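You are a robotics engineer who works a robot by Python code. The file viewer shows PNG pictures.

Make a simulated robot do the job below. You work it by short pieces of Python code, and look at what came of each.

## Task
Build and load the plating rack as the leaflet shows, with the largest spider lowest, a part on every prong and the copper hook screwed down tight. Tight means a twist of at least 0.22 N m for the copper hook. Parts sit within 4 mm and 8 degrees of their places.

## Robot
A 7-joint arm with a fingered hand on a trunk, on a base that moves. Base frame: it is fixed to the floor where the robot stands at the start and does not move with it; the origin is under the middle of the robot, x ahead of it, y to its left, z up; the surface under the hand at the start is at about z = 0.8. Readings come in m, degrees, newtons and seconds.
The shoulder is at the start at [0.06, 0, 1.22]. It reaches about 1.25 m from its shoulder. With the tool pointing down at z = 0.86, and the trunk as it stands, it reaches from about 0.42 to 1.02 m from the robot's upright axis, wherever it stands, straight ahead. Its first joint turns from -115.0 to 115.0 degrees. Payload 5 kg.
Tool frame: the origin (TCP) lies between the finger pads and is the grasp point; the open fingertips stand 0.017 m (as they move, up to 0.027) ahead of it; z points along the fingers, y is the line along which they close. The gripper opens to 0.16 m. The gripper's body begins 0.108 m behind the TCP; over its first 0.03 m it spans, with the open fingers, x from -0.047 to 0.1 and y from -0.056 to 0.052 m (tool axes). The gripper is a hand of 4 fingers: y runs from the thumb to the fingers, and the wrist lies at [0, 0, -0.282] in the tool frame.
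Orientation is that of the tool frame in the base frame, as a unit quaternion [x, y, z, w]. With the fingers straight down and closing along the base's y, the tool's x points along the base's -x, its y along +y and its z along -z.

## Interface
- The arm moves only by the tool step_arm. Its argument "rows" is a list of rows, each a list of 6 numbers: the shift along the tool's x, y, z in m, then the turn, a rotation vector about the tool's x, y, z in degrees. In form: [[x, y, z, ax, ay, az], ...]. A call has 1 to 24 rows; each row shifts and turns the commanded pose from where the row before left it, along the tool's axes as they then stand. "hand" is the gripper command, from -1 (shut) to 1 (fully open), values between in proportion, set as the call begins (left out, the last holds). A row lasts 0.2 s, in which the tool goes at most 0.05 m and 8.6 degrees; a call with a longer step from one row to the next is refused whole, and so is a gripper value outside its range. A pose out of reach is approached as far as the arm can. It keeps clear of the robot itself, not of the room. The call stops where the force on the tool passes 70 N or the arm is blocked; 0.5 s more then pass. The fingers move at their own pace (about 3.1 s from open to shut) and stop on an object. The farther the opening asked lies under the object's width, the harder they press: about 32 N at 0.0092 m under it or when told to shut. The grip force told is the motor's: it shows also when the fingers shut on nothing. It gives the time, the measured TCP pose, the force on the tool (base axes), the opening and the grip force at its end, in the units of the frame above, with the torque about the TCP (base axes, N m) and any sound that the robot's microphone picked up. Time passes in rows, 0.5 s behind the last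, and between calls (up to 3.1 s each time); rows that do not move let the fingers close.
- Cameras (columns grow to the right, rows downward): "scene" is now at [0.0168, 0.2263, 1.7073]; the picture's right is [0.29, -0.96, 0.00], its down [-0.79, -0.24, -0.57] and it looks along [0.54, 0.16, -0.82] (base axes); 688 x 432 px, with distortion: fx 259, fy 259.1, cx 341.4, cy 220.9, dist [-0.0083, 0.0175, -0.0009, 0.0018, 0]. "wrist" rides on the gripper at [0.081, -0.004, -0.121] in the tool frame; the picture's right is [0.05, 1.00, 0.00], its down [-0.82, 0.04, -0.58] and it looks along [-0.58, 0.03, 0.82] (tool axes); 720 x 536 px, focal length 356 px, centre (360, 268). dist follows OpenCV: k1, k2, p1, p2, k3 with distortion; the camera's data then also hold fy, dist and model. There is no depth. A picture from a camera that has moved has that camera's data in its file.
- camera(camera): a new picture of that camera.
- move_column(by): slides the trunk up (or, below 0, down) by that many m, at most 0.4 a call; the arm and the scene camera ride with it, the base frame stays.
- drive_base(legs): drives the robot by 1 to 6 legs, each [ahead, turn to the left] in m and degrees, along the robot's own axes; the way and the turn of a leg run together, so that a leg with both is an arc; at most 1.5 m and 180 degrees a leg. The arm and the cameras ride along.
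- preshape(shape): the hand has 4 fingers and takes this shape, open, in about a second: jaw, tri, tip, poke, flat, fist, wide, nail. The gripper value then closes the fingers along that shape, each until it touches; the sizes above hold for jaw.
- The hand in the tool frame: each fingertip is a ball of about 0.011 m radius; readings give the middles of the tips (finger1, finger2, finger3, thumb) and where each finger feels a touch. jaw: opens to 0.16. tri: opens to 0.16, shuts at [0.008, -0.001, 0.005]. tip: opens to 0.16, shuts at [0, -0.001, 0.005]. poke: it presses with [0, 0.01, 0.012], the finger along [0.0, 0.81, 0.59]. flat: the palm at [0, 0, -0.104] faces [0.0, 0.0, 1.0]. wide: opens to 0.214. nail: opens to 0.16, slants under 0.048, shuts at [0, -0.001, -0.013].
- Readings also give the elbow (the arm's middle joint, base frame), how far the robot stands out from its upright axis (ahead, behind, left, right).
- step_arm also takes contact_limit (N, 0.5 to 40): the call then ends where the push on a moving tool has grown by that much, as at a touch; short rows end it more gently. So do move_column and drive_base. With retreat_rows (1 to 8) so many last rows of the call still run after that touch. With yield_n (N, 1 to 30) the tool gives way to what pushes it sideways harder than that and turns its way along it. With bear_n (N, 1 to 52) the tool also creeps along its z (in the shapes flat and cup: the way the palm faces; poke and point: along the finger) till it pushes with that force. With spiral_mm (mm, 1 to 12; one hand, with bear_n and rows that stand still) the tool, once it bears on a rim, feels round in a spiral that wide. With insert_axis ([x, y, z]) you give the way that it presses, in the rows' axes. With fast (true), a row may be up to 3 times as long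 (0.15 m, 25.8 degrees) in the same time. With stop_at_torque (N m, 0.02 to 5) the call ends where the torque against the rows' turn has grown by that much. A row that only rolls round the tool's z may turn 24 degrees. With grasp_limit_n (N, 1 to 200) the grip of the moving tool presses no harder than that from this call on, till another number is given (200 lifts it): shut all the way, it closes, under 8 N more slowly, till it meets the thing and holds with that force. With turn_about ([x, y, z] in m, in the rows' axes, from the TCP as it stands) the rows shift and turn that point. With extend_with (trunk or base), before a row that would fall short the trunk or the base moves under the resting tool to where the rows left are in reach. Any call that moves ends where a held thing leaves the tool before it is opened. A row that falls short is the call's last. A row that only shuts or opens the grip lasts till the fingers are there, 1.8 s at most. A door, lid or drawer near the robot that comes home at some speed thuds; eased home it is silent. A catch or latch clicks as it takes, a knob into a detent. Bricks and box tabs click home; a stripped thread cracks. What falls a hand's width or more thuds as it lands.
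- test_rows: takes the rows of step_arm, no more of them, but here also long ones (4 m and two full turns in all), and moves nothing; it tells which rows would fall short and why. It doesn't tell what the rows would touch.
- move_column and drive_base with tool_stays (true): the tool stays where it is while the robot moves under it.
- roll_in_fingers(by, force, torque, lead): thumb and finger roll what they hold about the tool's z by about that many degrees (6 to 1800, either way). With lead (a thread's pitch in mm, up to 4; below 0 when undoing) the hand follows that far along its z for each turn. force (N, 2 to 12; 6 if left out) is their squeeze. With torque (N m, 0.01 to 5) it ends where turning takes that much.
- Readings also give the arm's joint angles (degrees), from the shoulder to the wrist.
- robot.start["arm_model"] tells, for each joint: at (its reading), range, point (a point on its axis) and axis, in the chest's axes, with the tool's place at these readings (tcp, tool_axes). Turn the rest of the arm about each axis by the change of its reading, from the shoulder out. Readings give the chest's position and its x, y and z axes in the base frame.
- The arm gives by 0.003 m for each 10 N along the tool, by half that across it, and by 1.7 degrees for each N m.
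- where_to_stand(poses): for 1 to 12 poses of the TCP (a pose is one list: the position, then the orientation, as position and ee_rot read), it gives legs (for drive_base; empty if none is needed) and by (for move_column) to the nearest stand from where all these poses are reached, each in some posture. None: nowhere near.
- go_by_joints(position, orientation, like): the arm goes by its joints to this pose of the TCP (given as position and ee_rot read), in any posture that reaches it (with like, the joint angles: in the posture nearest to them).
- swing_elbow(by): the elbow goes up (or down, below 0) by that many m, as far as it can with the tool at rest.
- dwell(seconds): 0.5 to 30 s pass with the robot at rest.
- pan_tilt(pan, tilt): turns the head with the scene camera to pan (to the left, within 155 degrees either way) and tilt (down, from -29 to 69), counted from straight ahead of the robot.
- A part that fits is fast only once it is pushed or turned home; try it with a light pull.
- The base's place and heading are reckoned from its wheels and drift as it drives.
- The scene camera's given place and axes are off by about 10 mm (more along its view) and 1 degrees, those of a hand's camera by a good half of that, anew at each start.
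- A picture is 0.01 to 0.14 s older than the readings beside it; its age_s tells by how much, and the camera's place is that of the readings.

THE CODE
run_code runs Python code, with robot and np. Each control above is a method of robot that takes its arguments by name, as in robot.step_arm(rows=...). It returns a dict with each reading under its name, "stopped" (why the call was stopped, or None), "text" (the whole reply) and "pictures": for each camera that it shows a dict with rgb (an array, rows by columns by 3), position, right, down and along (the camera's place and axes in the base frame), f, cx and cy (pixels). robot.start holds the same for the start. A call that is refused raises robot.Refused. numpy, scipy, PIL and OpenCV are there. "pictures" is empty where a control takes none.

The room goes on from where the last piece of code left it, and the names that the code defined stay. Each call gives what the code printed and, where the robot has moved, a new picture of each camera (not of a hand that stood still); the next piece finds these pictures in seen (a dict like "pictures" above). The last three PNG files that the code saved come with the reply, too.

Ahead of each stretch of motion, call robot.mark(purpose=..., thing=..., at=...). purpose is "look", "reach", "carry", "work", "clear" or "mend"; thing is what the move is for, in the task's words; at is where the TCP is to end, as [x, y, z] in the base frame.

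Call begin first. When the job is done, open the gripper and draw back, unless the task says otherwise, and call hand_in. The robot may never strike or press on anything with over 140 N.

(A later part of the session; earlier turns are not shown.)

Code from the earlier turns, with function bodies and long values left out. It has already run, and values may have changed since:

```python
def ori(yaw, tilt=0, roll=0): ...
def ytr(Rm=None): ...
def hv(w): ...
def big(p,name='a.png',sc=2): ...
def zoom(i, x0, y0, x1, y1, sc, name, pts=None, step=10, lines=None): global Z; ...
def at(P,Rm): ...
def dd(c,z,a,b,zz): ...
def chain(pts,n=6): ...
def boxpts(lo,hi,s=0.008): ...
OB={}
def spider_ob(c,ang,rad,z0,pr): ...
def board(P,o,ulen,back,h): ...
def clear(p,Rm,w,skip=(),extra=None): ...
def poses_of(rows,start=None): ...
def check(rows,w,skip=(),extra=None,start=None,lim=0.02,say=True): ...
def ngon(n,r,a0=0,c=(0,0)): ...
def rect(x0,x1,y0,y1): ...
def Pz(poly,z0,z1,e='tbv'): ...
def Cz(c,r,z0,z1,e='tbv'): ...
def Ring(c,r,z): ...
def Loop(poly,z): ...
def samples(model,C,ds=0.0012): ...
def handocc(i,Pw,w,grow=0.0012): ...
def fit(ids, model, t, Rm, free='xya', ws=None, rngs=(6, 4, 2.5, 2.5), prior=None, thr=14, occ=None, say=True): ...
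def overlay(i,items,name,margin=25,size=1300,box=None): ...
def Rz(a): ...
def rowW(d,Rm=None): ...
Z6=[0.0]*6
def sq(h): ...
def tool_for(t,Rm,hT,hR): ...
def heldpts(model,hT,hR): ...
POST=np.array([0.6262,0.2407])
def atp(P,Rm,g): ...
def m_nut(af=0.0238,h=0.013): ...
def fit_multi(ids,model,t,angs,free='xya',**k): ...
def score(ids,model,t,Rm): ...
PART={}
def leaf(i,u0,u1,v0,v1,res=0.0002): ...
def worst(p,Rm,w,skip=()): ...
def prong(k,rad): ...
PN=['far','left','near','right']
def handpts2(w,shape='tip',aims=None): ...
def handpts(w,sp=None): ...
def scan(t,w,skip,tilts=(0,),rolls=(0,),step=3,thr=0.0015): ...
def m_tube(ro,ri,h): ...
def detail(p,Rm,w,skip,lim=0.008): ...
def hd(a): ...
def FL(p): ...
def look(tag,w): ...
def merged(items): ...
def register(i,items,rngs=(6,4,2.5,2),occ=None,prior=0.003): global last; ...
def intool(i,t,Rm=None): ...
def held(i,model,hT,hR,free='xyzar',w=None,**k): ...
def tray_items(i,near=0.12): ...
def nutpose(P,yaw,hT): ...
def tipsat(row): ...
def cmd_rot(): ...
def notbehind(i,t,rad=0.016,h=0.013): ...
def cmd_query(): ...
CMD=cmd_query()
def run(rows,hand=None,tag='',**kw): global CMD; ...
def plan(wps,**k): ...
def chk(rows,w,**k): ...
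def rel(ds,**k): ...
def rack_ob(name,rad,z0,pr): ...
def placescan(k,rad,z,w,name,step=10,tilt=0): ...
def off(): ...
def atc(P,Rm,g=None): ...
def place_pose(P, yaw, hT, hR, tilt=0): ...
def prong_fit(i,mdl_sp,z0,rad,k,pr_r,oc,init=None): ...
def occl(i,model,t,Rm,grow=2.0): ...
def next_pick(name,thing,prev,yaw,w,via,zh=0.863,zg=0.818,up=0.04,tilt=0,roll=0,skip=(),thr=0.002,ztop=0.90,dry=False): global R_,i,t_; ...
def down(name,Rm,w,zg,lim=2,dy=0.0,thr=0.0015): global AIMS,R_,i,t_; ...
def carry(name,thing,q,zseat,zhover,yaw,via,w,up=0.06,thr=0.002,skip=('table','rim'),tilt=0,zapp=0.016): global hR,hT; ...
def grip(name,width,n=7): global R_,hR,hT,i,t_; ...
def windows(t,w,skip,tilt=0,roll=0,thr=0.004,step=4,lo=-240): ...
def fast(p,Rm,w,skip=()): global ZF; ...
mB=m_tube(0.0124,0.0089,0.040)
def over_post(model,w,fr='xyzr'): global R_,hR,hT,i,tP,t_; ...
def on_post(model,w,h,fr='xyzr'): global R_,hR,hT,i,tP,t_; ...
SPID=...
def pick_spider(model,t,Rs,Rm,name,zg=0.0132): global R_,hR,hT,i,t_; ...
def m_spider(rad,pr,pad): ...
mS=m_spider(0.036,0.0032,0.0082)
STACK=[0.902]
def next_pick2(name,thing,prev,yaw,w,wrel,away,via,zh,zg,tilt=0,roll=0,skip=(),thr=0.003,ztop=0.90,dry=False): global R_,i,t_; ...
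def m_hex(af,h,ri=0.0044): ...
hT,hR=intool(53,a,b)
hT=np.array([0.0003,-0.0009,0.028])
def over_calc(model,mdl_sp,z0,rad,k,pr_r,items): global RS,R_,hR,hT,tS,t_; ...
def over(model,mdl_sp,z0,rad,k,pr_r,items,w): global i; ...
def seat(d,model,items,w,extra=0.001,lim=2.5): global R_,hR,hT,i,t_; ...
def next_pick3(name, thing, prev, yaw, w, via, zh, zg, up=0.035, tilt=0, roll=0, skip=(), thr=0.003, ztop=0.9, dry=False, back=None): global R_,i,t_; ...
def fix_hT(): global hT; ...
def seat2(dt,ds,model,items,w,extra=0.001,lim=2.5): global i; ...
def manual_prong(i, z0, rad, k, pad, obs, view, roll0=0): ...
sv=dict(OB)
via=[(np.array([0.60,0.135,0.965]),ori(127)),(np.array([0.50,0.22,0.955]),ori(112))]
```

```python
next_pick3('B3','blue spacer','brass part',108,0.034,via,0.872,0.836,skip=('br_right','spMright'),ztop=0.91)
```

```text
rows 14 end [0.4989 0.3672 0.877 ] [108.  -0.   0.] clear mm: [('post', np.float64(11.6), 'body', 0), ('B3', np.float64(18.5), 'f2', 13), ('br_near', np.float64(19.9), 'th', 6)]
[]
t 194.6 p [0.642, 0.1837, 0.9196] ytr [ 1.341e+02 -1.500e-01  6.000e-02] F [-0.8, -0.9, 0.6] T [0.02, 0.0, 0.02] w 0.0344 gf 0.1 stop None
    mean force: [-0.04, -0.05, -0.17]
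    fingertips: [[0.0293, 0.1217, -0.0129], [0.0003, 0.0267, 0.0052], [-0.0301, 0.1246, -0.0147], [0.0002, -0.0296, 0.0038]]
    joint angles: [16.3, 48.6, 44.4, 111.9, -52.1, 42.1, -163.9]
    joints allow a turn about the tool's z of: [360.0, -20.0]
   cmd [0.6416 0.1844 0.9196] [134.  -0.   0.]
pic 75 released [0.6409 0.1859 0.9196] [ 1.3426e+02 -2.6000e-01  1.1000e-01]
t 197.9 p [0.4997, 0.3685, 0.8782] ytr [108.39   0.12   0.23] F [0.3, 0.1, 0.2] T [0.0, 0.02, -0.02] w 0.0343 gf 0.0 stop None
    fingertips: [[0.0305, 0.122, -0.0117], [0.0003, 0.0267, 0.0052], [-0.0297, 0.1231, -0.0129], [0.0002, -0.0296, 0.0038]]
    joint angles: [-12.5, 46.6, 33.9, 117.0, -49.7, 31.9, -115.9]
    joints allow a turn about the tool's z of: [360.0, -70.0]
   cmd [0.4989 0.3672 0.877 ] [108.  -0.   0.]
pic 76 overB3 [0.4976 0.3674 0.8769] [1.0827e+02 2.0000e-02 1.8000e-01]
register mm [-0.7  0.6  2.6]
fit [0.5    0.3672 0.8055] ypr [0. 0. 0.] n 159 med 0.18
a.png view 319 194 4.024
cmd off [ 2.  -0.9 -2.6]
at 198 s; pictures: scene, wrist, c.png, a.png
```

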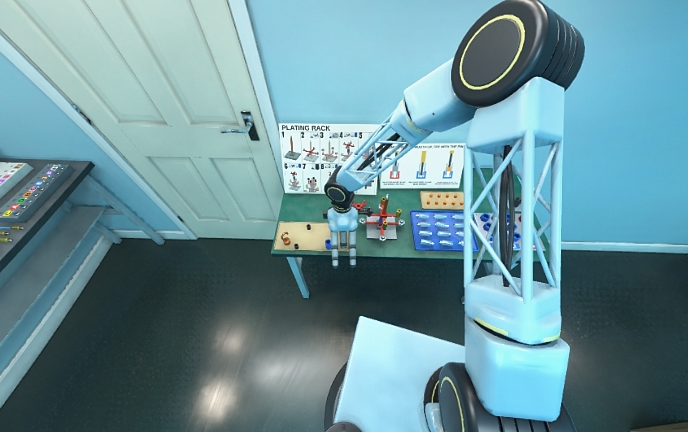

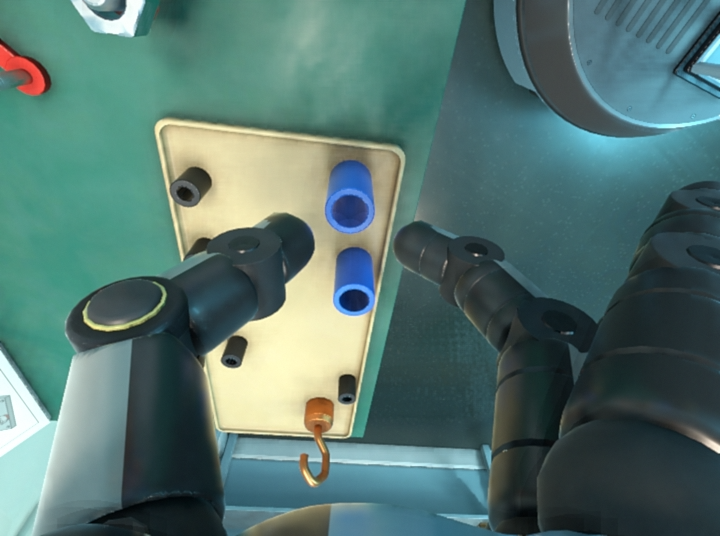

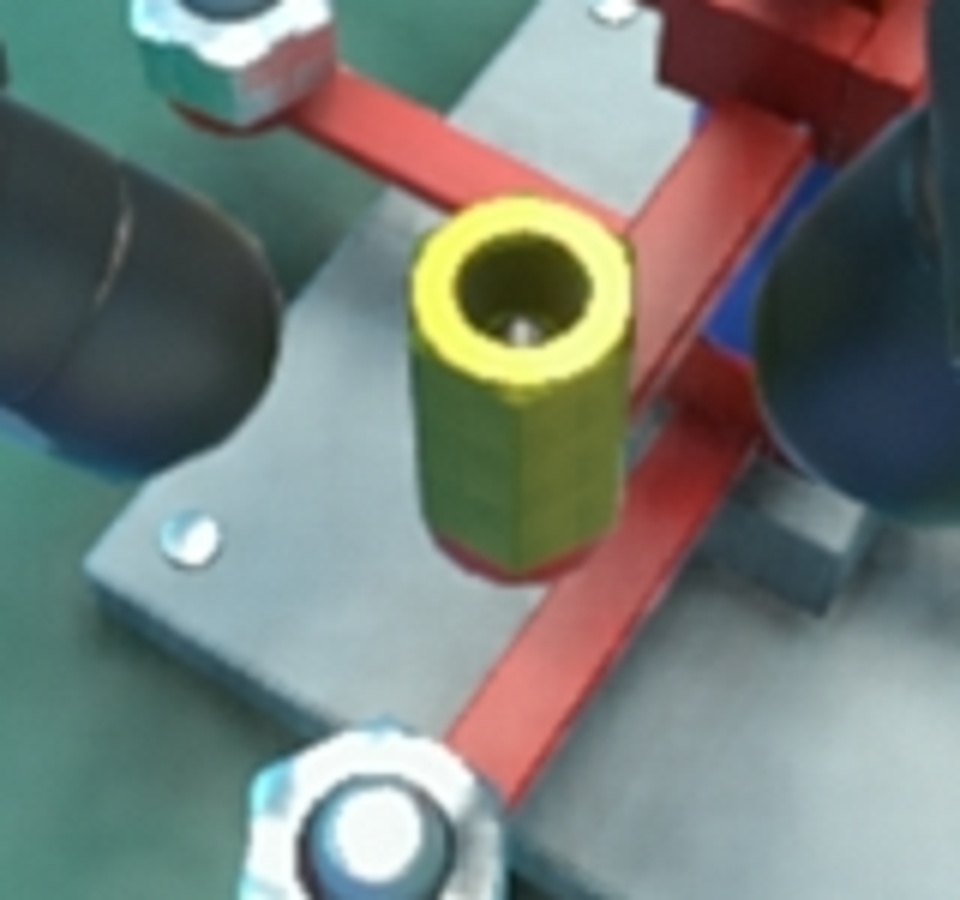

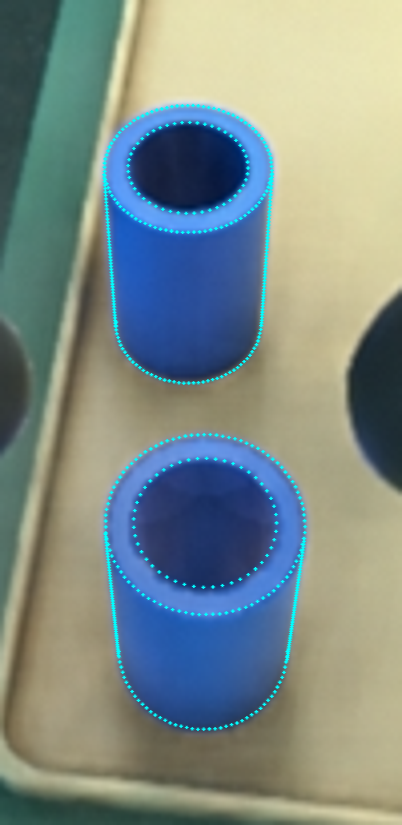

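```python
ok=down('B3',ori(108),0.034,0.837)
print(ok)
if ok: print(grip('B3',0.0248))
```

```text
rows 9 end [0.501  0.366  0.8394] [108.  -0.   0.] clear mm: [('rim', np.float64(12.6), 'f2', 8)]
t 200.2 p [0.5017, 0.3662, 0.8389] ytr [108.39   0.12   0.23] F [0.2, -0.5, -0.7] T [0.0, -0.02, 0.0] w 0.0343 gf 0.1 stop None
    fingertips: [[0.0305, 0.122, -0.0117], [0.0003, 0.0267, 0.0052], [-0.0297, 0.1231, -0.0129], [0.0002, -0.0296, 0.0038]]
    joint angles: [-14.8, 50.0, 30.3, 116.1, -53.0, 28.7, -113.4]
    joints allow a turn about the tool's z of: [360.0, -70.0]
   cmd [0.501  0.366  0.8394] [108.  -0.   0.]
pic 77 downB3 [0.5006 0.3666 0.8392] [1.083e+02 1.200e-01 9.000e-02]
register mm [-1.2 -0.7  1.2]
fit [0.5    0.3672 0.8055] ypr [0. 0. 0.] n 160 med 0.18
grip point in tool [-1.1 -1.   3.4]
a.png view 276 190 4.621
True
t 201.9 p [0.5018, 0.3661, 0.8389] ytr [108.39   0.12   0.23] F [1.0, 0.8, 0.0] T [0.0, 0.01, 0.02] w 0.0214 gf 6.8 stop None
    mean force: [-0.07, 0.12, 0.02]
    fingertips: [[0.0308, 0.1085, -0.0012], [0.0003, 0.0208, 0.0063], [-0.0301, 0.1057, -0.0004], [0.0, -0.0222, 0.0037]]
    touch: [-, [-0.0004, 0.0132, 0.0059], -, [-0.0028, -0.012, 0.0048]]
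    joint angles: [-14.9, 49.9, 30.3, 116.1, -53.0, 28.7, -113.4]
    joints allow a turn about the tool's z of: [360.0, -70.0]
   cmd [0.501  0.366  0.8394] [108.  -0.   0.]
pic 78 gripB3 [0.5006 0.3664 0.8392] [1.0831e+02 9.0000e-02 7.0000e-02]
fit [0.4991 0.3674 0.8055] ypr [0. 0. 0.] n 131 med 0.29
in tool [-1.7 -0.3 35. ]
c.png view 275 189 2.844
True
at 202 s; pictures: scene, wrist, a.png, c.png
```

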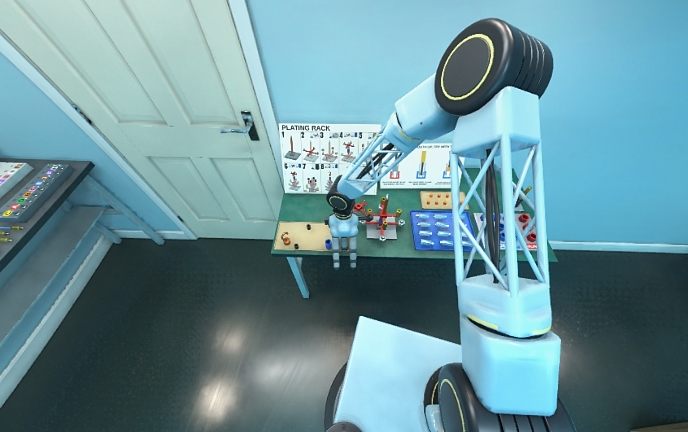

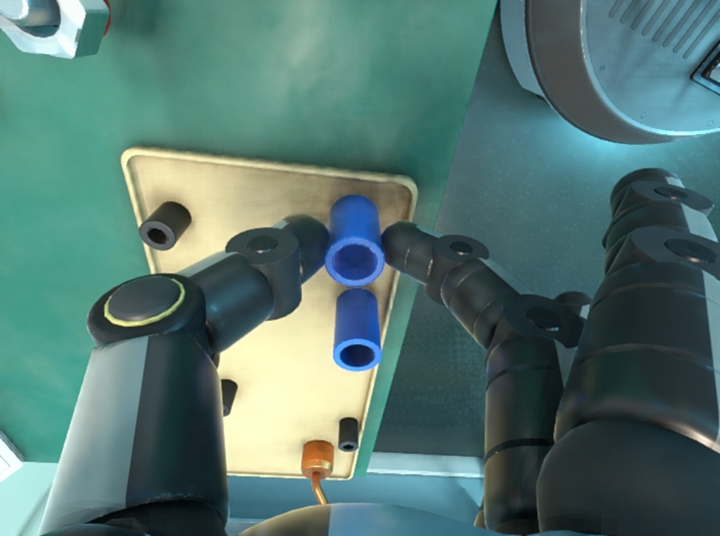

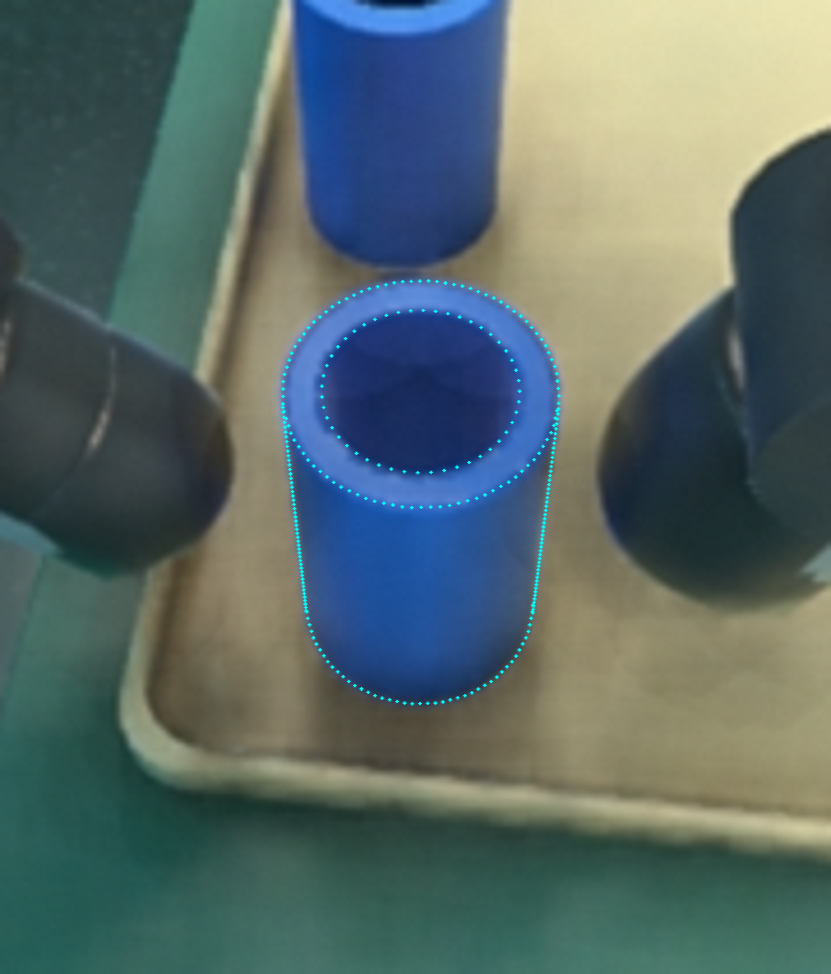

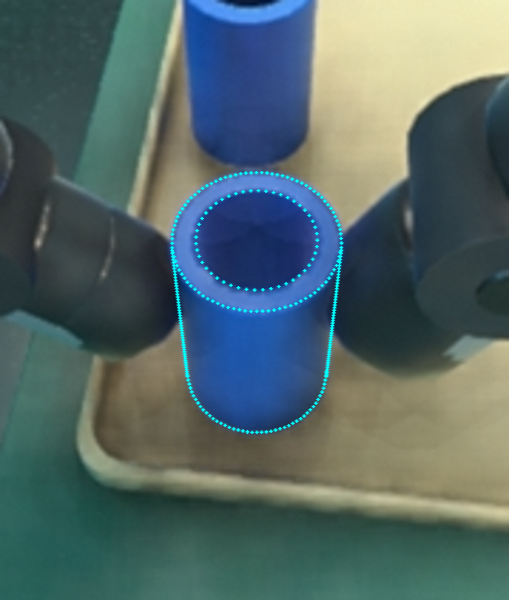

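```python
ok=carry('B3','blue spacer',POST,0.902,1.021,59,[((0.565,0.305,1.075),75)],0.0248,up=0.07,thr=0.005,zapp=0.016)
if ok: d=over_post(mB,0.0248,'xyr')
```

```text
rows 14 end [0.6251 0.2394 1.056 ] [59. -0.  0.] clear mm: [('post', np.float64(10.6), 'held', 13)]
at seat [('post', np.float64(6.3), 'f2')]
t 205.2 p [0.6233, 0.2387, 1.0573] ytr [5.918e+01 1.600e-01 4.000e-02] F [-0.5, 0.4, 0.6] T [0.01, -0.03, -0.02] w 0.0213 gf 7.1 stop None
    fingertips: [[0.0306, 0.0986, 0.0027], [0.0003, 0.0208, 0.0063], [-0.0303, 0.1027, 0.0018], [0.0, -0.0222, 0.0037]]
    touch: [-, [-0.0009, 0.0129, 0.0062], -, [-0.0031, -0.0121, 0.0044]]
    joint angles: [5.7, 31.7, 36.4, 109.8, -25.3, 46.6, -104.7]
    joints allow a turn about the tool's z of: [350.0, -100.0]
   cmd [0.6251 0.2394 1.056 ] [59. -0.  0.]
pic 79 overPost [0.6245 0.239  1.0562] [ 5.909e+01  1.700e-01 -4.000e-02]
in tool [-1.5 -0.7 35. ] change mm [ 0.2 -0.4 -0. ] deg [0.7 0.2 0. ]
register mm [-0.1  0.2  0.1]
fit [0.6258 0.2401 1.0214] ypr [-48.9  -0.8   0.2] n 135 med 0.21
in tool [-1.5 -0.7 35. ] change mm [ 0. -0. -0.] deg [0. 0. 0.]
fit [0.6263 0.2404 0.    ] ypr [14.  0.  0.] n 134 med 0.1
to post mm [0.4 0.3] bottom z 1.0214
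a.png view 294 209 3.854
at 205 s; pictures: scene, wrist, a.png
```

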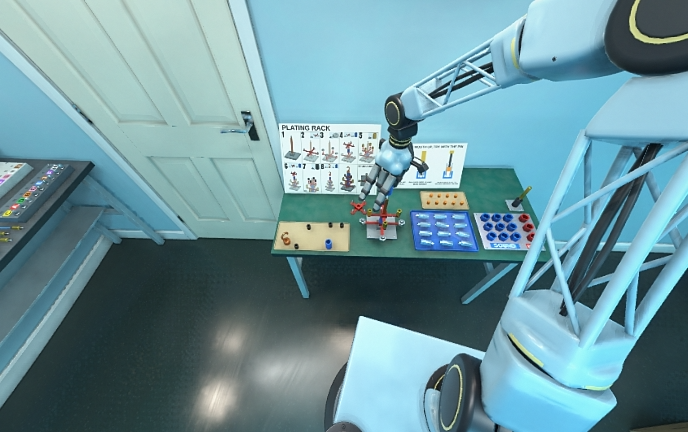

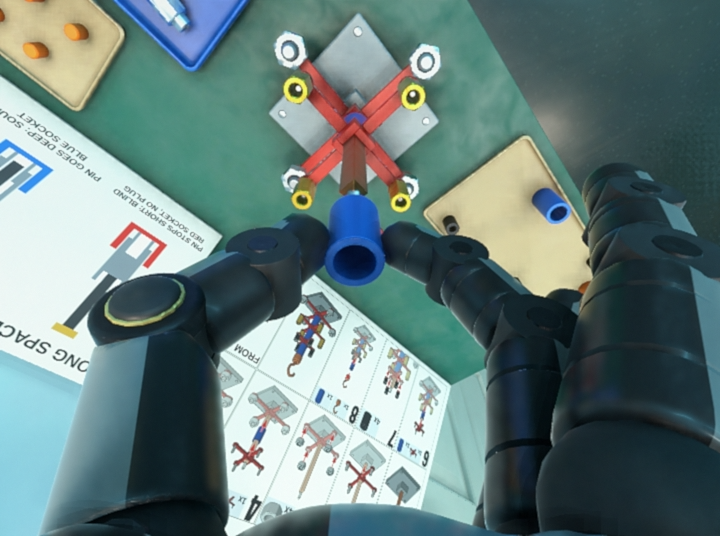

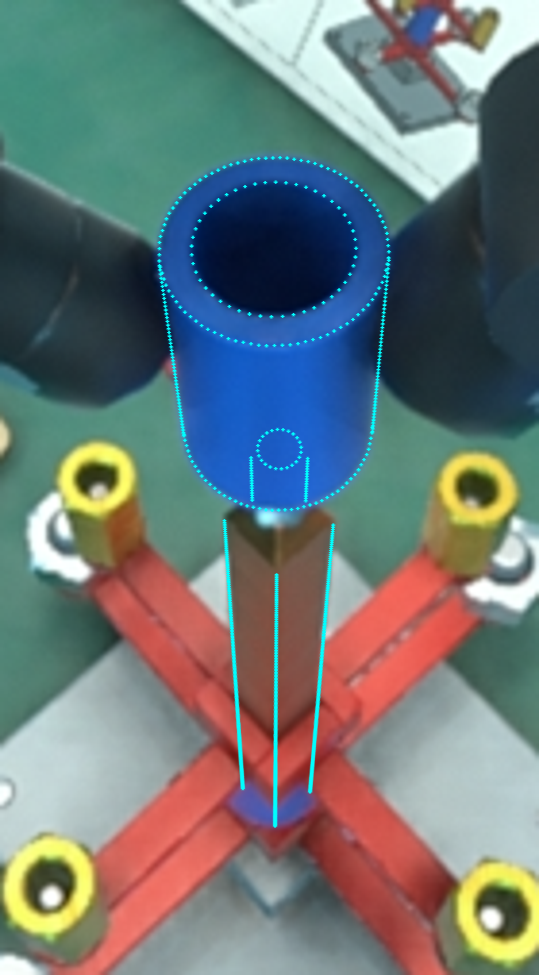

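```python
rows=rel([[d[0],d[1],-0.006],[d[0],d[1],-0.1194-0.001]],v0=0.005,acc=0.002,v=0.005,vend=0.002,blend=0.001)
print(chk(rows,0.0248,skip=('post',)))
r=run(rows,contact_limit=3.5,tag='slideB2')
on_post(mB,0.0248,0.04,'xyzr')
```

```text
rows 25 end [0.6255 0.2397 0.9356] [59. -0.  0.] clear mm: [('spM', np.float64(17.7), 'f2', 24)]
0.017714464634961742
t 211.4 p [0.6262, 0.24, 0.9369] ytr [59.23  0.1  -0.06] F [0.4, -0.6, 0.7] T [-0.01, 0.04, 0.0] w 0.0211 gf 6.8 stop stopped in row 12: the force on the tool changed by as much as was asked; the commanded pose now lies on the row's line, as far along as the tool got
    fingertips: [[0.0306, 0.0986, 0.0027], [-0.0006, 0.0204, 0.006], [-0.0303, 0.1027, 0.0018], [0.0, -0.0222, 0.0037]]
    touch: [-, [-0.001, 0.0118, 0.0059], -, [-0.0027, -0.0117, 0.0037]]
    joint angles: [-0.1, 41.3, 29.2, 111.3, -33.2, 35.8, -98.3]
    joints allow a turn about the tool's z of: [350.0, -100.0]
    stopped in row 12: the force on the tool changed by as much as was asked; the commanded pose now lies on the row's line, as far along as the tool got
   cmd [0.6251 0.2395 0.937 ] [5.906e+01 0.000e+00 4.000e-02]
pic 80 onPost [0.6251 0.2391 0.9367] [ 5.912e+01  1.600e-01 -3.000e-02]
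in tool [-0.4 -0.6 32.9] change mm [ 1.1  0.1 -2.1] deg [-0.8  0.2  0. ]
register mm [-0.1  2.1 -0. ]
fit [0.6259 0.2413 0.9039] ypr [-48.9  -0.1  -0.2] n 97 med 0.33
in tool [-0.4 -0.6 32.8] change mm [ 0.  -0.  -0.1] deg [ 0.1 -0.  -0. ]
off post mm [-0.3  0.6] bottom z 0.9039
a.png view 265 178 4.185
at 211 s; pictures: scene, wrist, a.png
```

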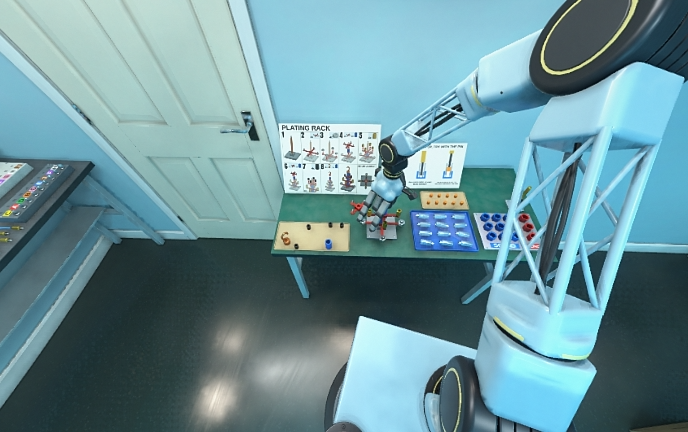

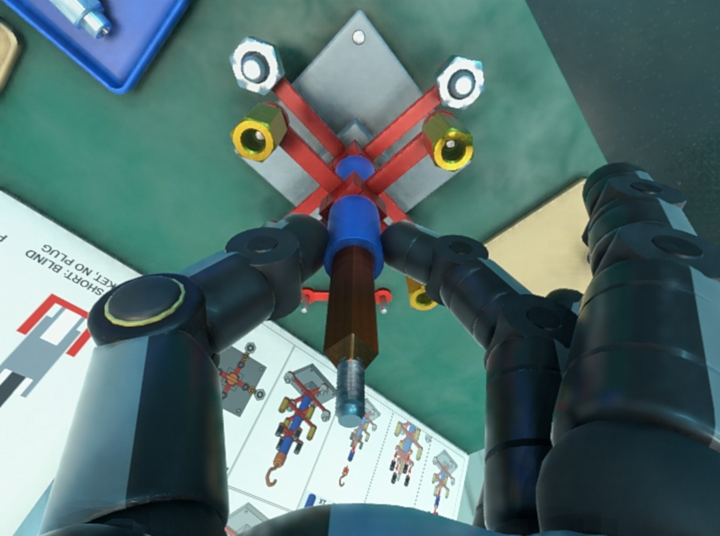

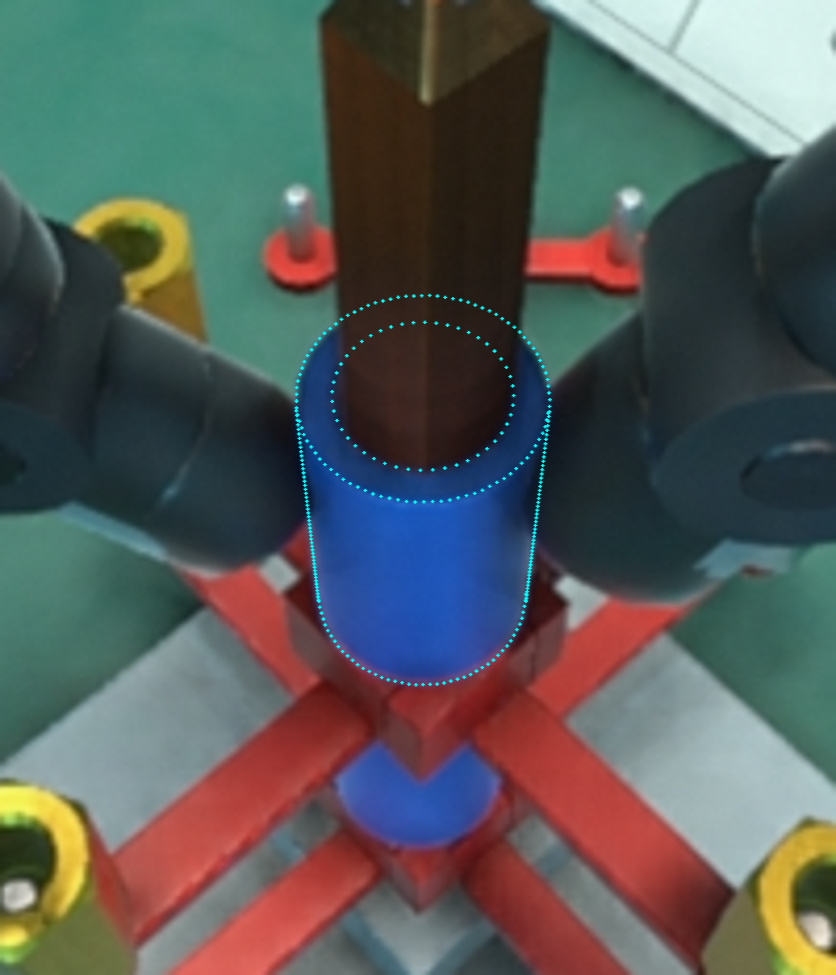

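```python
STACK[0]=0.942
OB['blue2']=[(*POST,0.0124,0.902,0.942)]
big(80,325,345,375,435,12,'b.png') if False else zoom(80,320,345,380,435,12,'b.png')
tS0,RS0=SPID['S']; Rm=ori(15.8)
p0,R0=CMD
wps=[(p0+[0,0,0.02],R0),(p0+[0.035,0.058,0.028],ori(52)),at([*tS0[:2],0.90],Rm),at([*tS0[:2],0.85],Rm)]
rows=plan(wps,v0=0.006,acc=0.01,v=0.035,vend=0.005,blend=[0.015,0.04,0.025])
print(chk(rows,0.044))
print(detail(*at([*tS0[:2],0.8139],Rm),0.044,('table',),0.03))
```

```text
rows 12 end [0.6987 0.3559 0.855 ] [15.8 -0.   0. ] clear mm: [('blue2', np.float64(8.9), 'f2', 1), ('post', np.float64(12.8), 'f2', 1), ('br_far', np.float64(17.1), 'th', 4), ('br_right', np.float64(18.9), 'th', 0), ('spS', np.float64(19.6), 'th', 11)]
0.00890484538475533
[('br_left', np.float64(6.5), 'body'), ('spS', np.float64(7.2), 'th'), ('spMleft', np.float64(16.0), 'body'), ('nut_far', np.float64(16.4), 'th'), ('post', np.float64(17.2), 'th'), ('spLfar', np.float64(19.9), 'th'), ('spL', np.float64(24.5), 'th'), ('br_far', np.float64(27.2), 'body'), ('spM', np.float64(28.1), 'th')]
at 211 s; pictures: b.png
```

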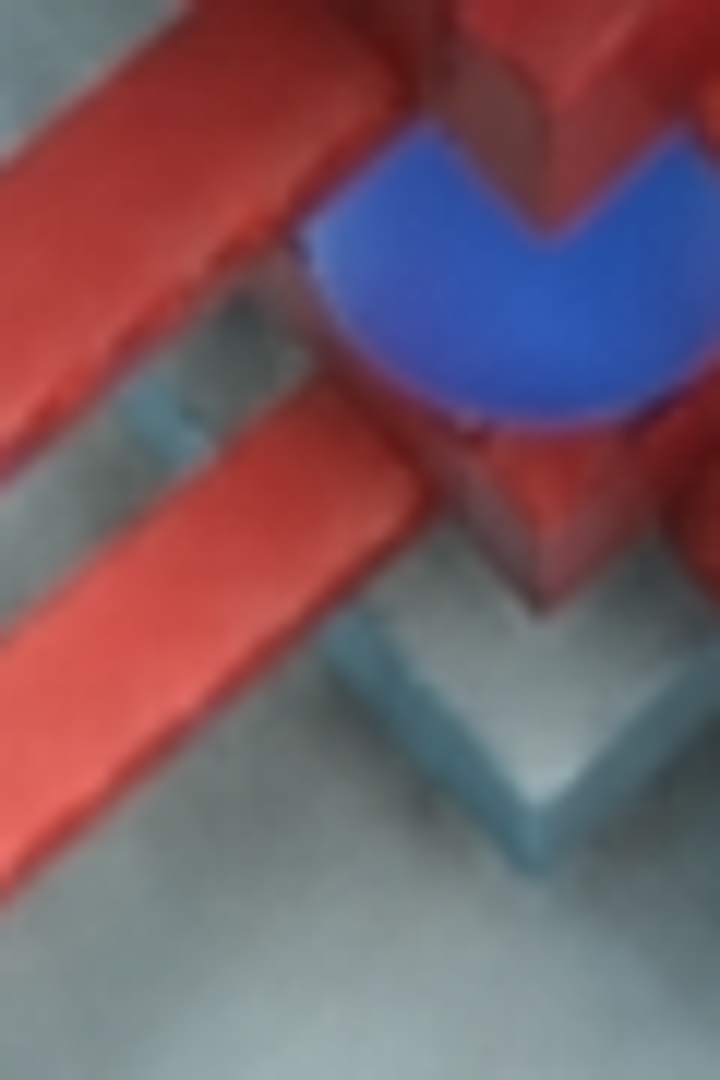

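```python
zoom(80,345,100,395,190,12,'b.png')
robot.mark(purpose='clear',thing='blue spacer',at=FL(p0+[0.035,0.058,0.028]))
r=run([Z6],hand=hv(0.044),tag='open')
robot.mark(purpose='reach',thing='smallest spider',at=FL(at([*tS0[:2],0.8139],Rm)[0]))
rows=plan(wps,v0=0.006,acc=0.01,v=0.035,vend=0.005,blend=[0.015,0.04,0.025])
r=run(rows,tag='overS')
i=look('overS',0.044); register(i,[(mS,tS0,RS0)])
t_,R_=fit(i,mS,tS0,RS0,'xya',rngs=(4,3,2)); overlay(i,[(mS,t_,R_)],'a.png'); print(np.round(off()*1e3,1))
```

```text
t 213.1 p [0.6261, 0.2402, 0.9365] ytr [59.23  0.1  -0.06] F [0.8, 0.7, -0.2] T [0.03, 0.02, -0.05] w 0.0438 gf 0.1 stop None
    mean force: [0.03, -0.37, 0.6]
    fingertips: [[0.0301, 0.1241, -0.0147], [-0.0008, 0.0325, 0.0057], [-0.0307, 0.1207, -0.0113], [0.0001, -0.0338, 0.0034]]
    joint angles: [-0.1, 41.3, 29.2, 111.3, -33.3, 35.8, -98.3]
    joints allow a turn about the tool's z of: [350.0, -100.0]
   cmd [0.6251 0.2395 0.937 ] [5.906e+01 0.000e+00 4.000e-02]
t 215.8 p [0.6984, 0.3557, 0.8546] ytr [15.87 -0.24 -0.08] F [-0.5, -0.4, -1.1] T [-0.01, 0.0, 0.03] w 0.0438 gf 0.1 stop None
    fingertips: [[0.0301, 0.1241, -0.0147], [-0.0008, 0.0325, 0.0057], [-0.0295, 0.1232, -0.0133], [0.0001, -0.0338, 0.0034]]
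    joint angles: [-17.2, 54.7, 17.5, 90.7, -23.2, 38.4, -59.8]
    joints allow a turn about the tool's z of: [290.0, -140.0]
   cmd [0.6987 0.3559 0.855 ] [15.8 -0.   0. ]
pic 81 overS [0.6994 0.3555 0.8565] [15.89 -0.07  0.06]
register mm [-0.6  0.7 -1.8]
fit [0.699  0.3549 0.8007] ypr [60.7  0.   0. ] n 472 med 0.31
a.png view 272 244 5.387
[-0.  -0.3  0.3]
at 216 s; pictures: scene, wrist, b.png, a.png
```

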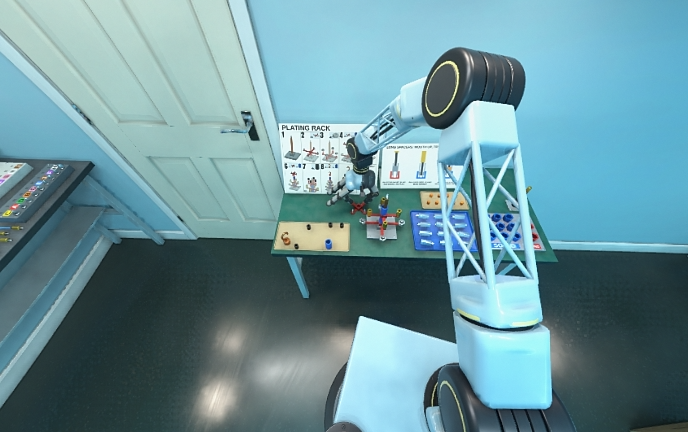

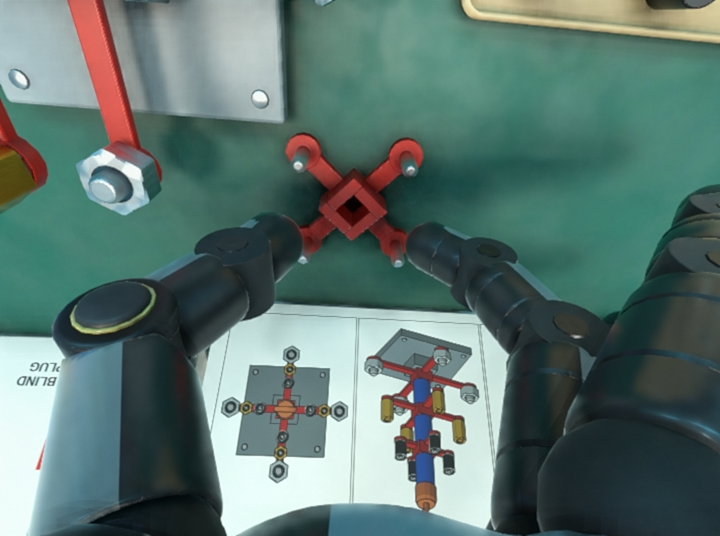

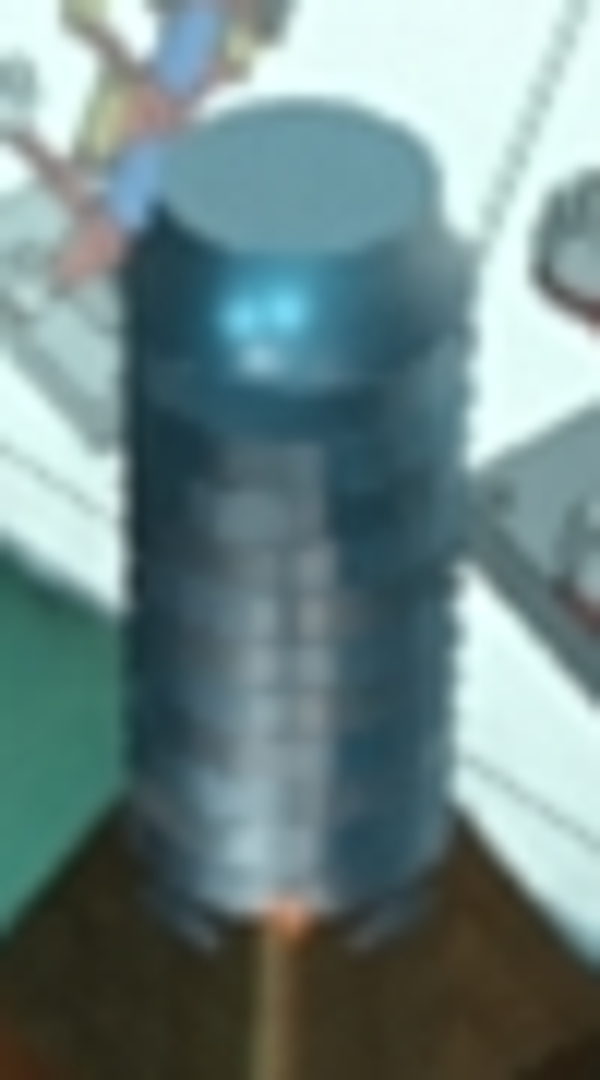

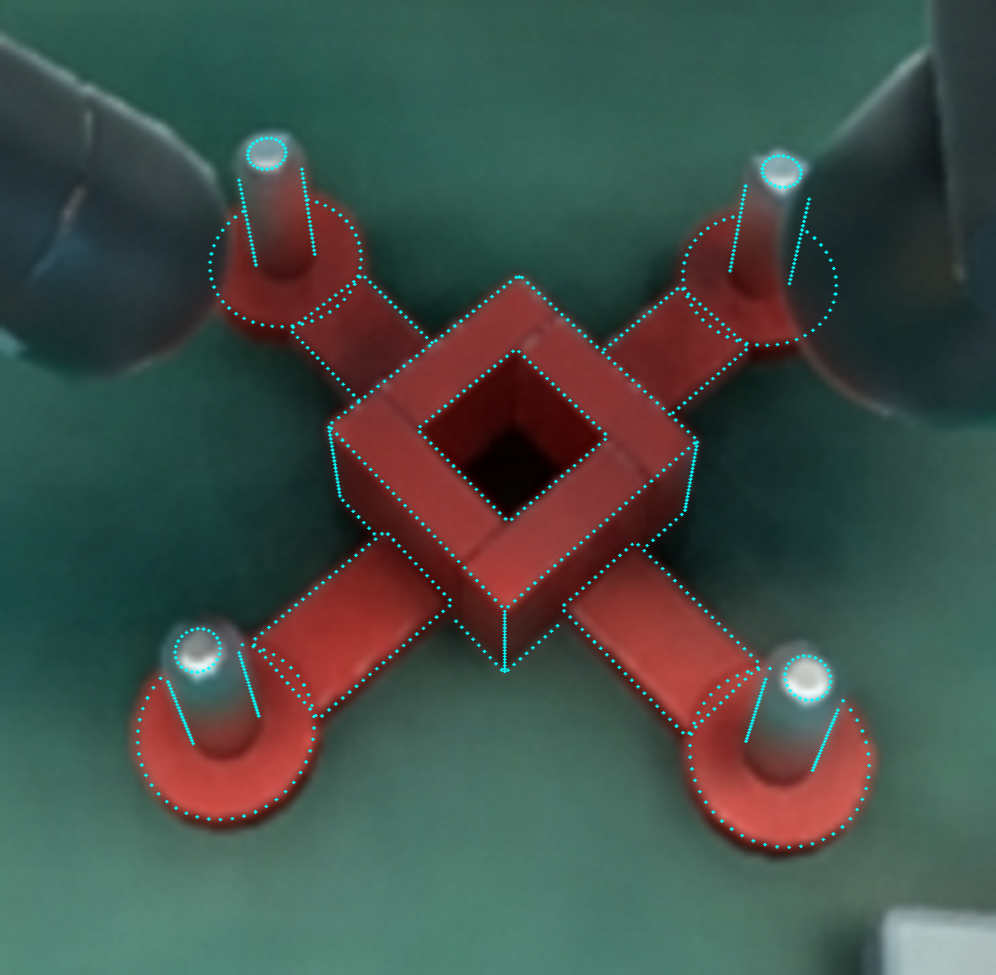

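```python
print(pick_spider(mS,t_,R_,ori(15.7),'smallest spider'))
```

```text
t 218.4 p [0.6987, 0.3554, 0.8186] ytr [15.87 -0.13 -0.1 ] F [0.6, -0.5, 0.2] T [-0.04, -0.03, 0.01] w 0.0445 gf 0.0 stop stopped in row 8: the force on the tool changed by as much as was asked; the commanded pose now lies on the row's line, as far along as the tool got
    fingertips: [[0.0301, 0.1241, -0.0147], [-0.0008, 0.0325, 0.0057], [-0.0295, 0.1232, -0.0133], [0.0001, -0.0338, 0.0034]]
    joint angles: [-17.8, 57.8, 16.5, 90.0, -24.0, 35.9, -59.2]
    joints allow a turn about the tool's z of: [290.0, -140.0]
    stopped in row 8: the force on the tool changed by as much as was asked; the commanded pose now lies on the row's line, as far along as the tool got
   cmd [0.6988 0.3555 0.819 ] [15.7 -0.   0. ]
pic 82 down [0.6986 0.3557 0.8182] [ 1.586e+01  1.000e-02 -2.000e-02]
register mm [ 0.2 -0.3 -0.3]
hub 14 mm up in tool [-0.1 -0.5  3.2]
t 221.1 p [0.6985, 0.3559, 0.8382] ytr [15.87 -0.13 -0.1 ] F [-0.6, -0.4, -0.8] T [0.01, 0.0, -0.02] w 0.031 gf 7.0 stop None
    fingertips: [[0.0301, 0.1069, -0.0007], [0.0005, 0.026, 0.0054], [-0.0301, 0.1027, 0.0009], [-0.0005, -0.0282, 0.0041]]
    touch: [-, [-0.0015, 0.0166, 0.006], -, [-0.0017, -0.0179, 0.0043]]
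    joint angles: [-17.4, 56.1, 17.1, 90.5, -23.7, 37.1, -59.5]
    joints allow a turn about the tool's z of: [290.0, -140.0]
   cmd [0.6988 0.3555 0.839 ] [15.7 -0.   0. ]
pic 83 lift [0.6985 0.3556 0.8382] [ 1.587e+01 -1.000e-01 -1.000e-02]
fit [0.6988 0.3549 0.8207] ypr [60.6  1.   0. ] n 392 med 0.32
in tool [-0.1 -0.8 17.5] change mm [-0.1 -0.3  0.3] deg [0.7 0.6 0.1]
a.png view 257 197 4.851
True
at 221 s; pictures: scene, wrist, a.png
```

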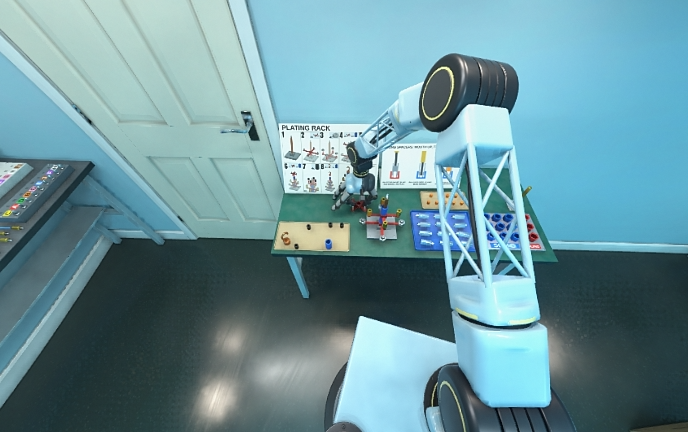

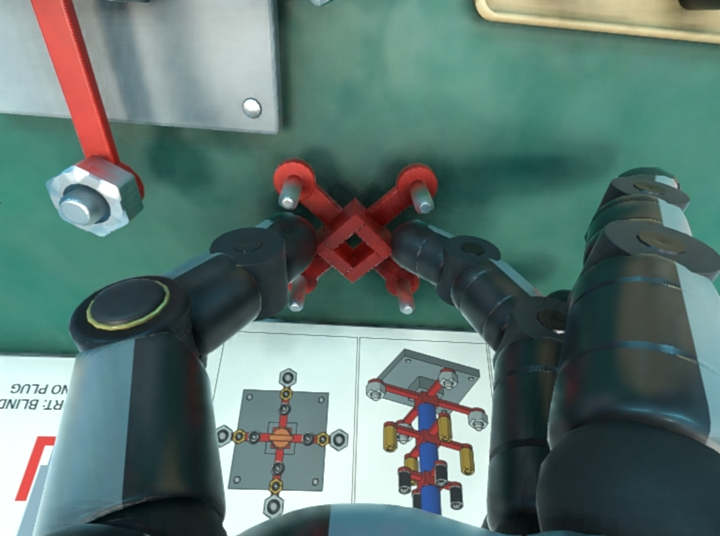

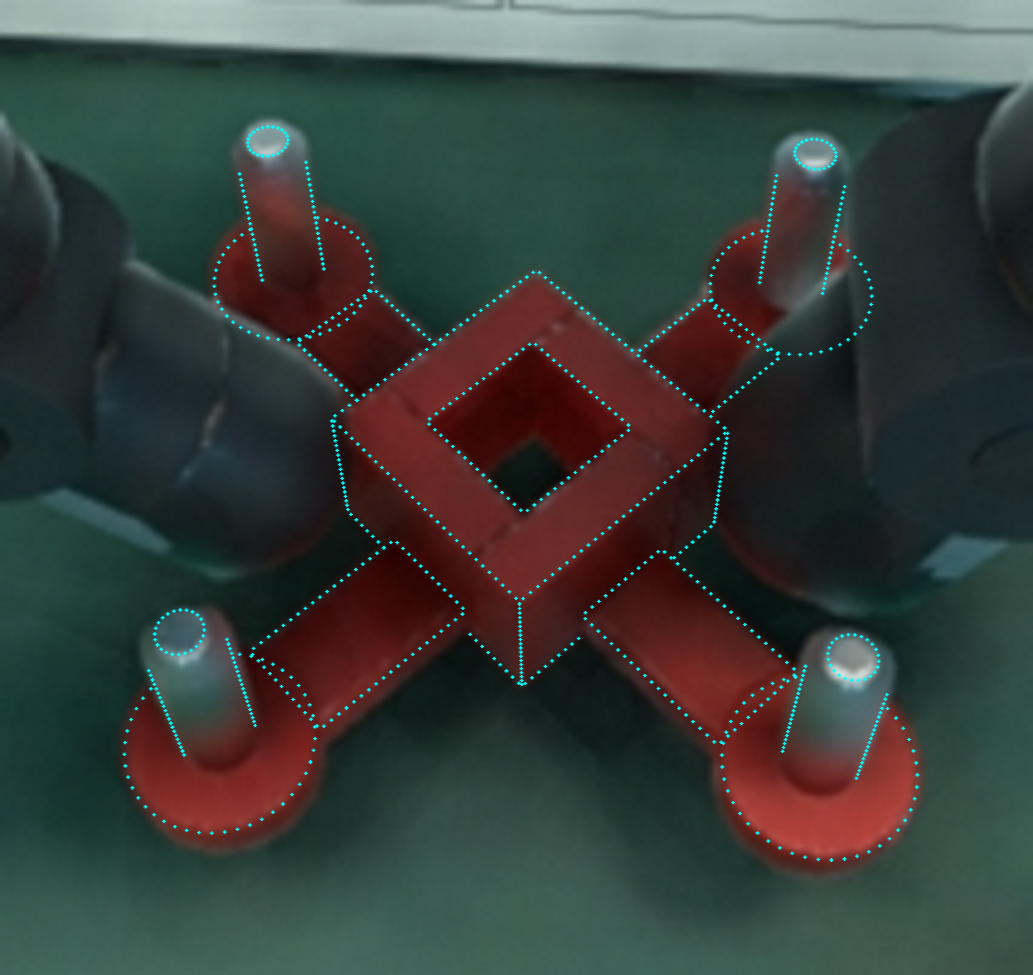

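```python
OB.pop('spS')
pT,RT=tool_for([*POST,1.021],Rz(14),hT,hR); print(pT,ytr(RT))
p0,R0=CMD
wps=[(p0+[0,0,0.10],R0),(np.array([0.675,0.318,1.06]),ori(-5)),(pT+[0,0,0.018],RT),(pT,RT)]
rows=plan(wps,v0=0.008,acc=0.009,v=0.038,vend=0.004,blend=[0.04,0.05,0.014])
m=chk(rows,0.033,extra=heldpts(mS,hT,hR))
if m>0.004:
    r=run(rows,tag='carryS'); d=over_post(mS,0.033,'xyzar')
```

```text
[0.62623615 0.24137269 1.038506  ] [-30.69   0.65   0.67]
rows 14 end [0.6262 0.2414 1.0385] [-30.69   0.65   0.67] clear mm: [('post', np.float64(11.3), 'held', 13), ('table', np.float64(17.0), 'th', 0)]
t 224.3 p [0.6258, 0.2426, 1.0382] ytr [-30.49   0.43   0.59] F [-0.2, -0.2, -1.2] T [0.03, 0.0, -0.02] w 0.031 gf 6.9 stop None
    fingertips: [[0.0301, 0.1069, -0.0007], [0.0005, 0.026, 0.0054], [-0.0298, 0.0949, 0.0039], [-0.0005, -0.0282, 0.0041]]
    touch: [-, [-0.0023, 0.0185, 0.0058], -, [-0.0027, -0.0176, 0.0036]]
    joint angles: [-13.6, 29.0, 11.9, 110.4, -8.7, 40.8, -28.9]
    joints allow a turn about the tool's z of: [260.0, -190.0]
   cmd [0.6262 0.2414 1.0385] [-30.69   0.65   0.67]
pic 84 overPost [0.6259 0.2414 1.0378] [-30.49   0.39   0.61]
in tool [-0.8 -0.7 18.1] change mm [-0.7  0.1  0.6] deg [-0.3 -1.1 -0.4]
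register mm [ 0.1 -1.  -0.4]
fit [0.6266 0.2394 1.0193] ypr [14.6 -0.7 -0.5] n 450 med 0.31
in tool [-0.8 -0.7 18.1] change mm [-0. -0.  0.] deg [ 0. -0.  0.]
fit [0.6262 0.2407 0.    ] ypr [14.  0.  0.] n 2 med 0.0
to post mm [-0.4  1.3] bottom z 1.0193
a.png view 243 182 3.495
at 224 s; pictures: scene, wrist, a.png
```

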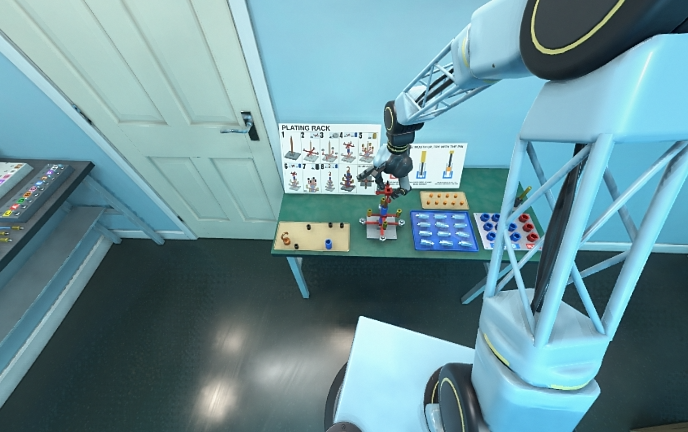

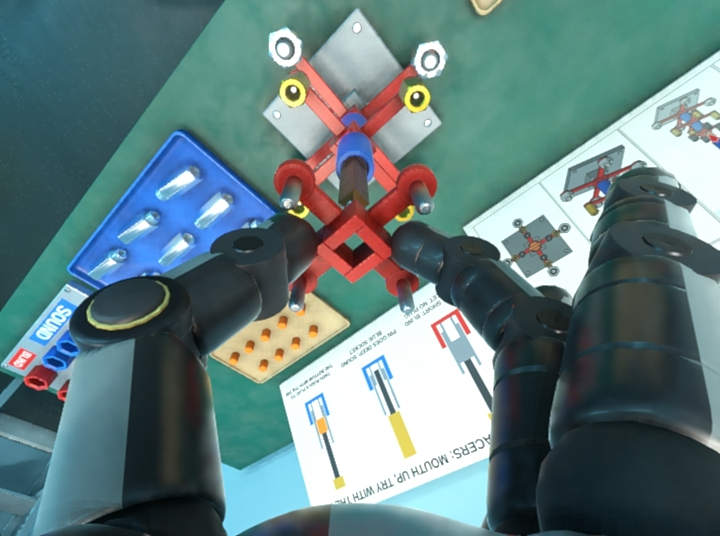

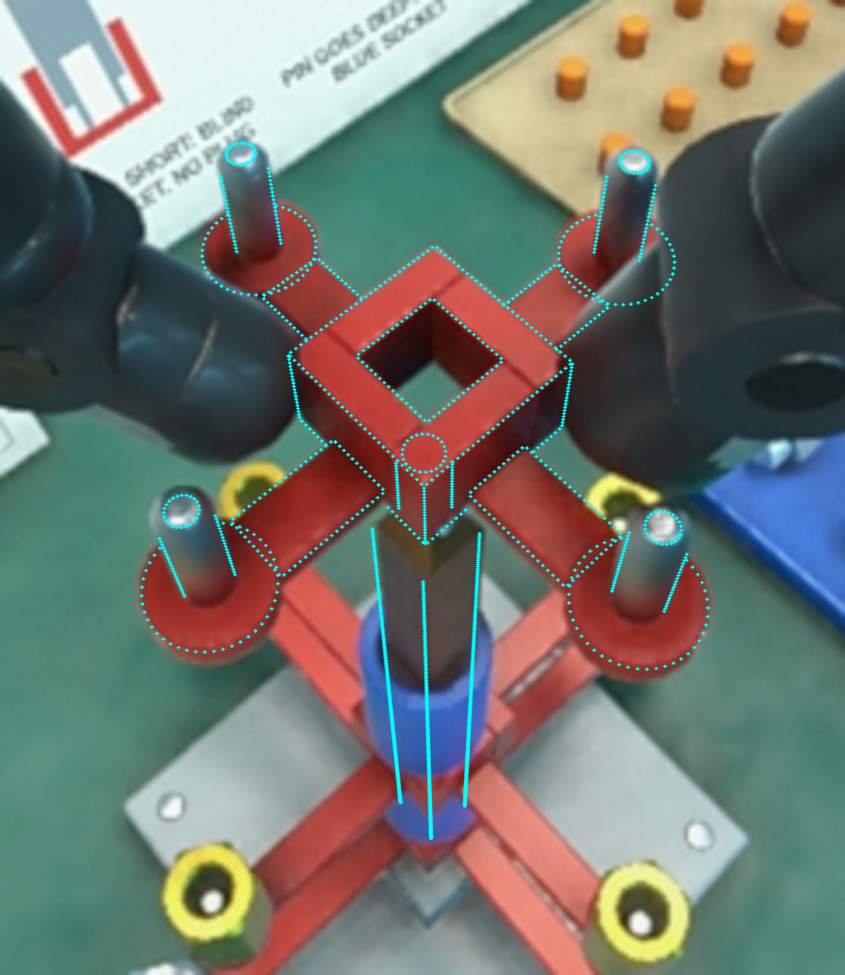

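```python
dd=np.array([-0.0003,0.0009])
p0,R0=CMD; R1=Rz(-0.5)*R0
rows=plan([(p0+[*dd,-0.004],R1),(p0+[*dd,-0.0795],R1)],v0=0.004,acc=0.002,v=0.005,vend=0.002,blend=0.001)
r=run(rows,contact_limit=3.5,tag='slideS')
on_post(mS,0.033,0.016,'xyzar')
```

```text
t 228.3 p [0.6253, 0.2429, 0.9599] ytr [-30.97   0.62   0.77] F [-0.7, -0.1, 1.5] T [0.03, -0.01, -0.03] w 0.031 gf 6.8 stop stopped in row 17: the force on the tool changed by as much as was asked; the commanded pose now lies on the row's line, as far along as the tool got
    fingertips: [[0.0301, 0.1069, -0.0007], [0.0008, 0.0241, 0.0058], [-0.0298, 0.0949, 0.0039], [-0.0005, -0.0282, 0.0041]]
    touch: [-, [-0.0031, 0.017, 0.0061], -, [-0.0016, -0.0178, 0.0035]]
    joint angles: [-15.3, 35.4, 10.0, 111.9, -10.8, 32.6, -26.5]
    joints allow a turn about the tool's z of: [260.0, -190.0]
    stopped in row 17: the force on the tool changed by as much as was asked; the commanded pose now lies on the row's line, as far along as the tool got
   cmd [0.6254 0.2419 0.9605] [-31.2    0.67   0.67]
pic 85 onPost [0.6258 0.2427 0.9605] [-31.01   0.71   0.83]
in tool [-0.9 -0.9 17.4] change mm [-0.  -0.2 -0.7] deg [-0.2  0.4 -0. ]
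register mm [ 0.1 -0.7  0.3]
fit [0.6265 0.2409 0.9434] ypr [14.1 -0.9 -0.1] n 395 med 0.46
in tool [-0.8 -0.9 17.4] change mm [ 0. -0. -0.] deg [-0.   0.1 -0. ]
off post mm [0.3 0.2] bottom z 0.9434
a.png view 213 151 3.351
at 228 s; pictures: scene, wrist, a.png
```

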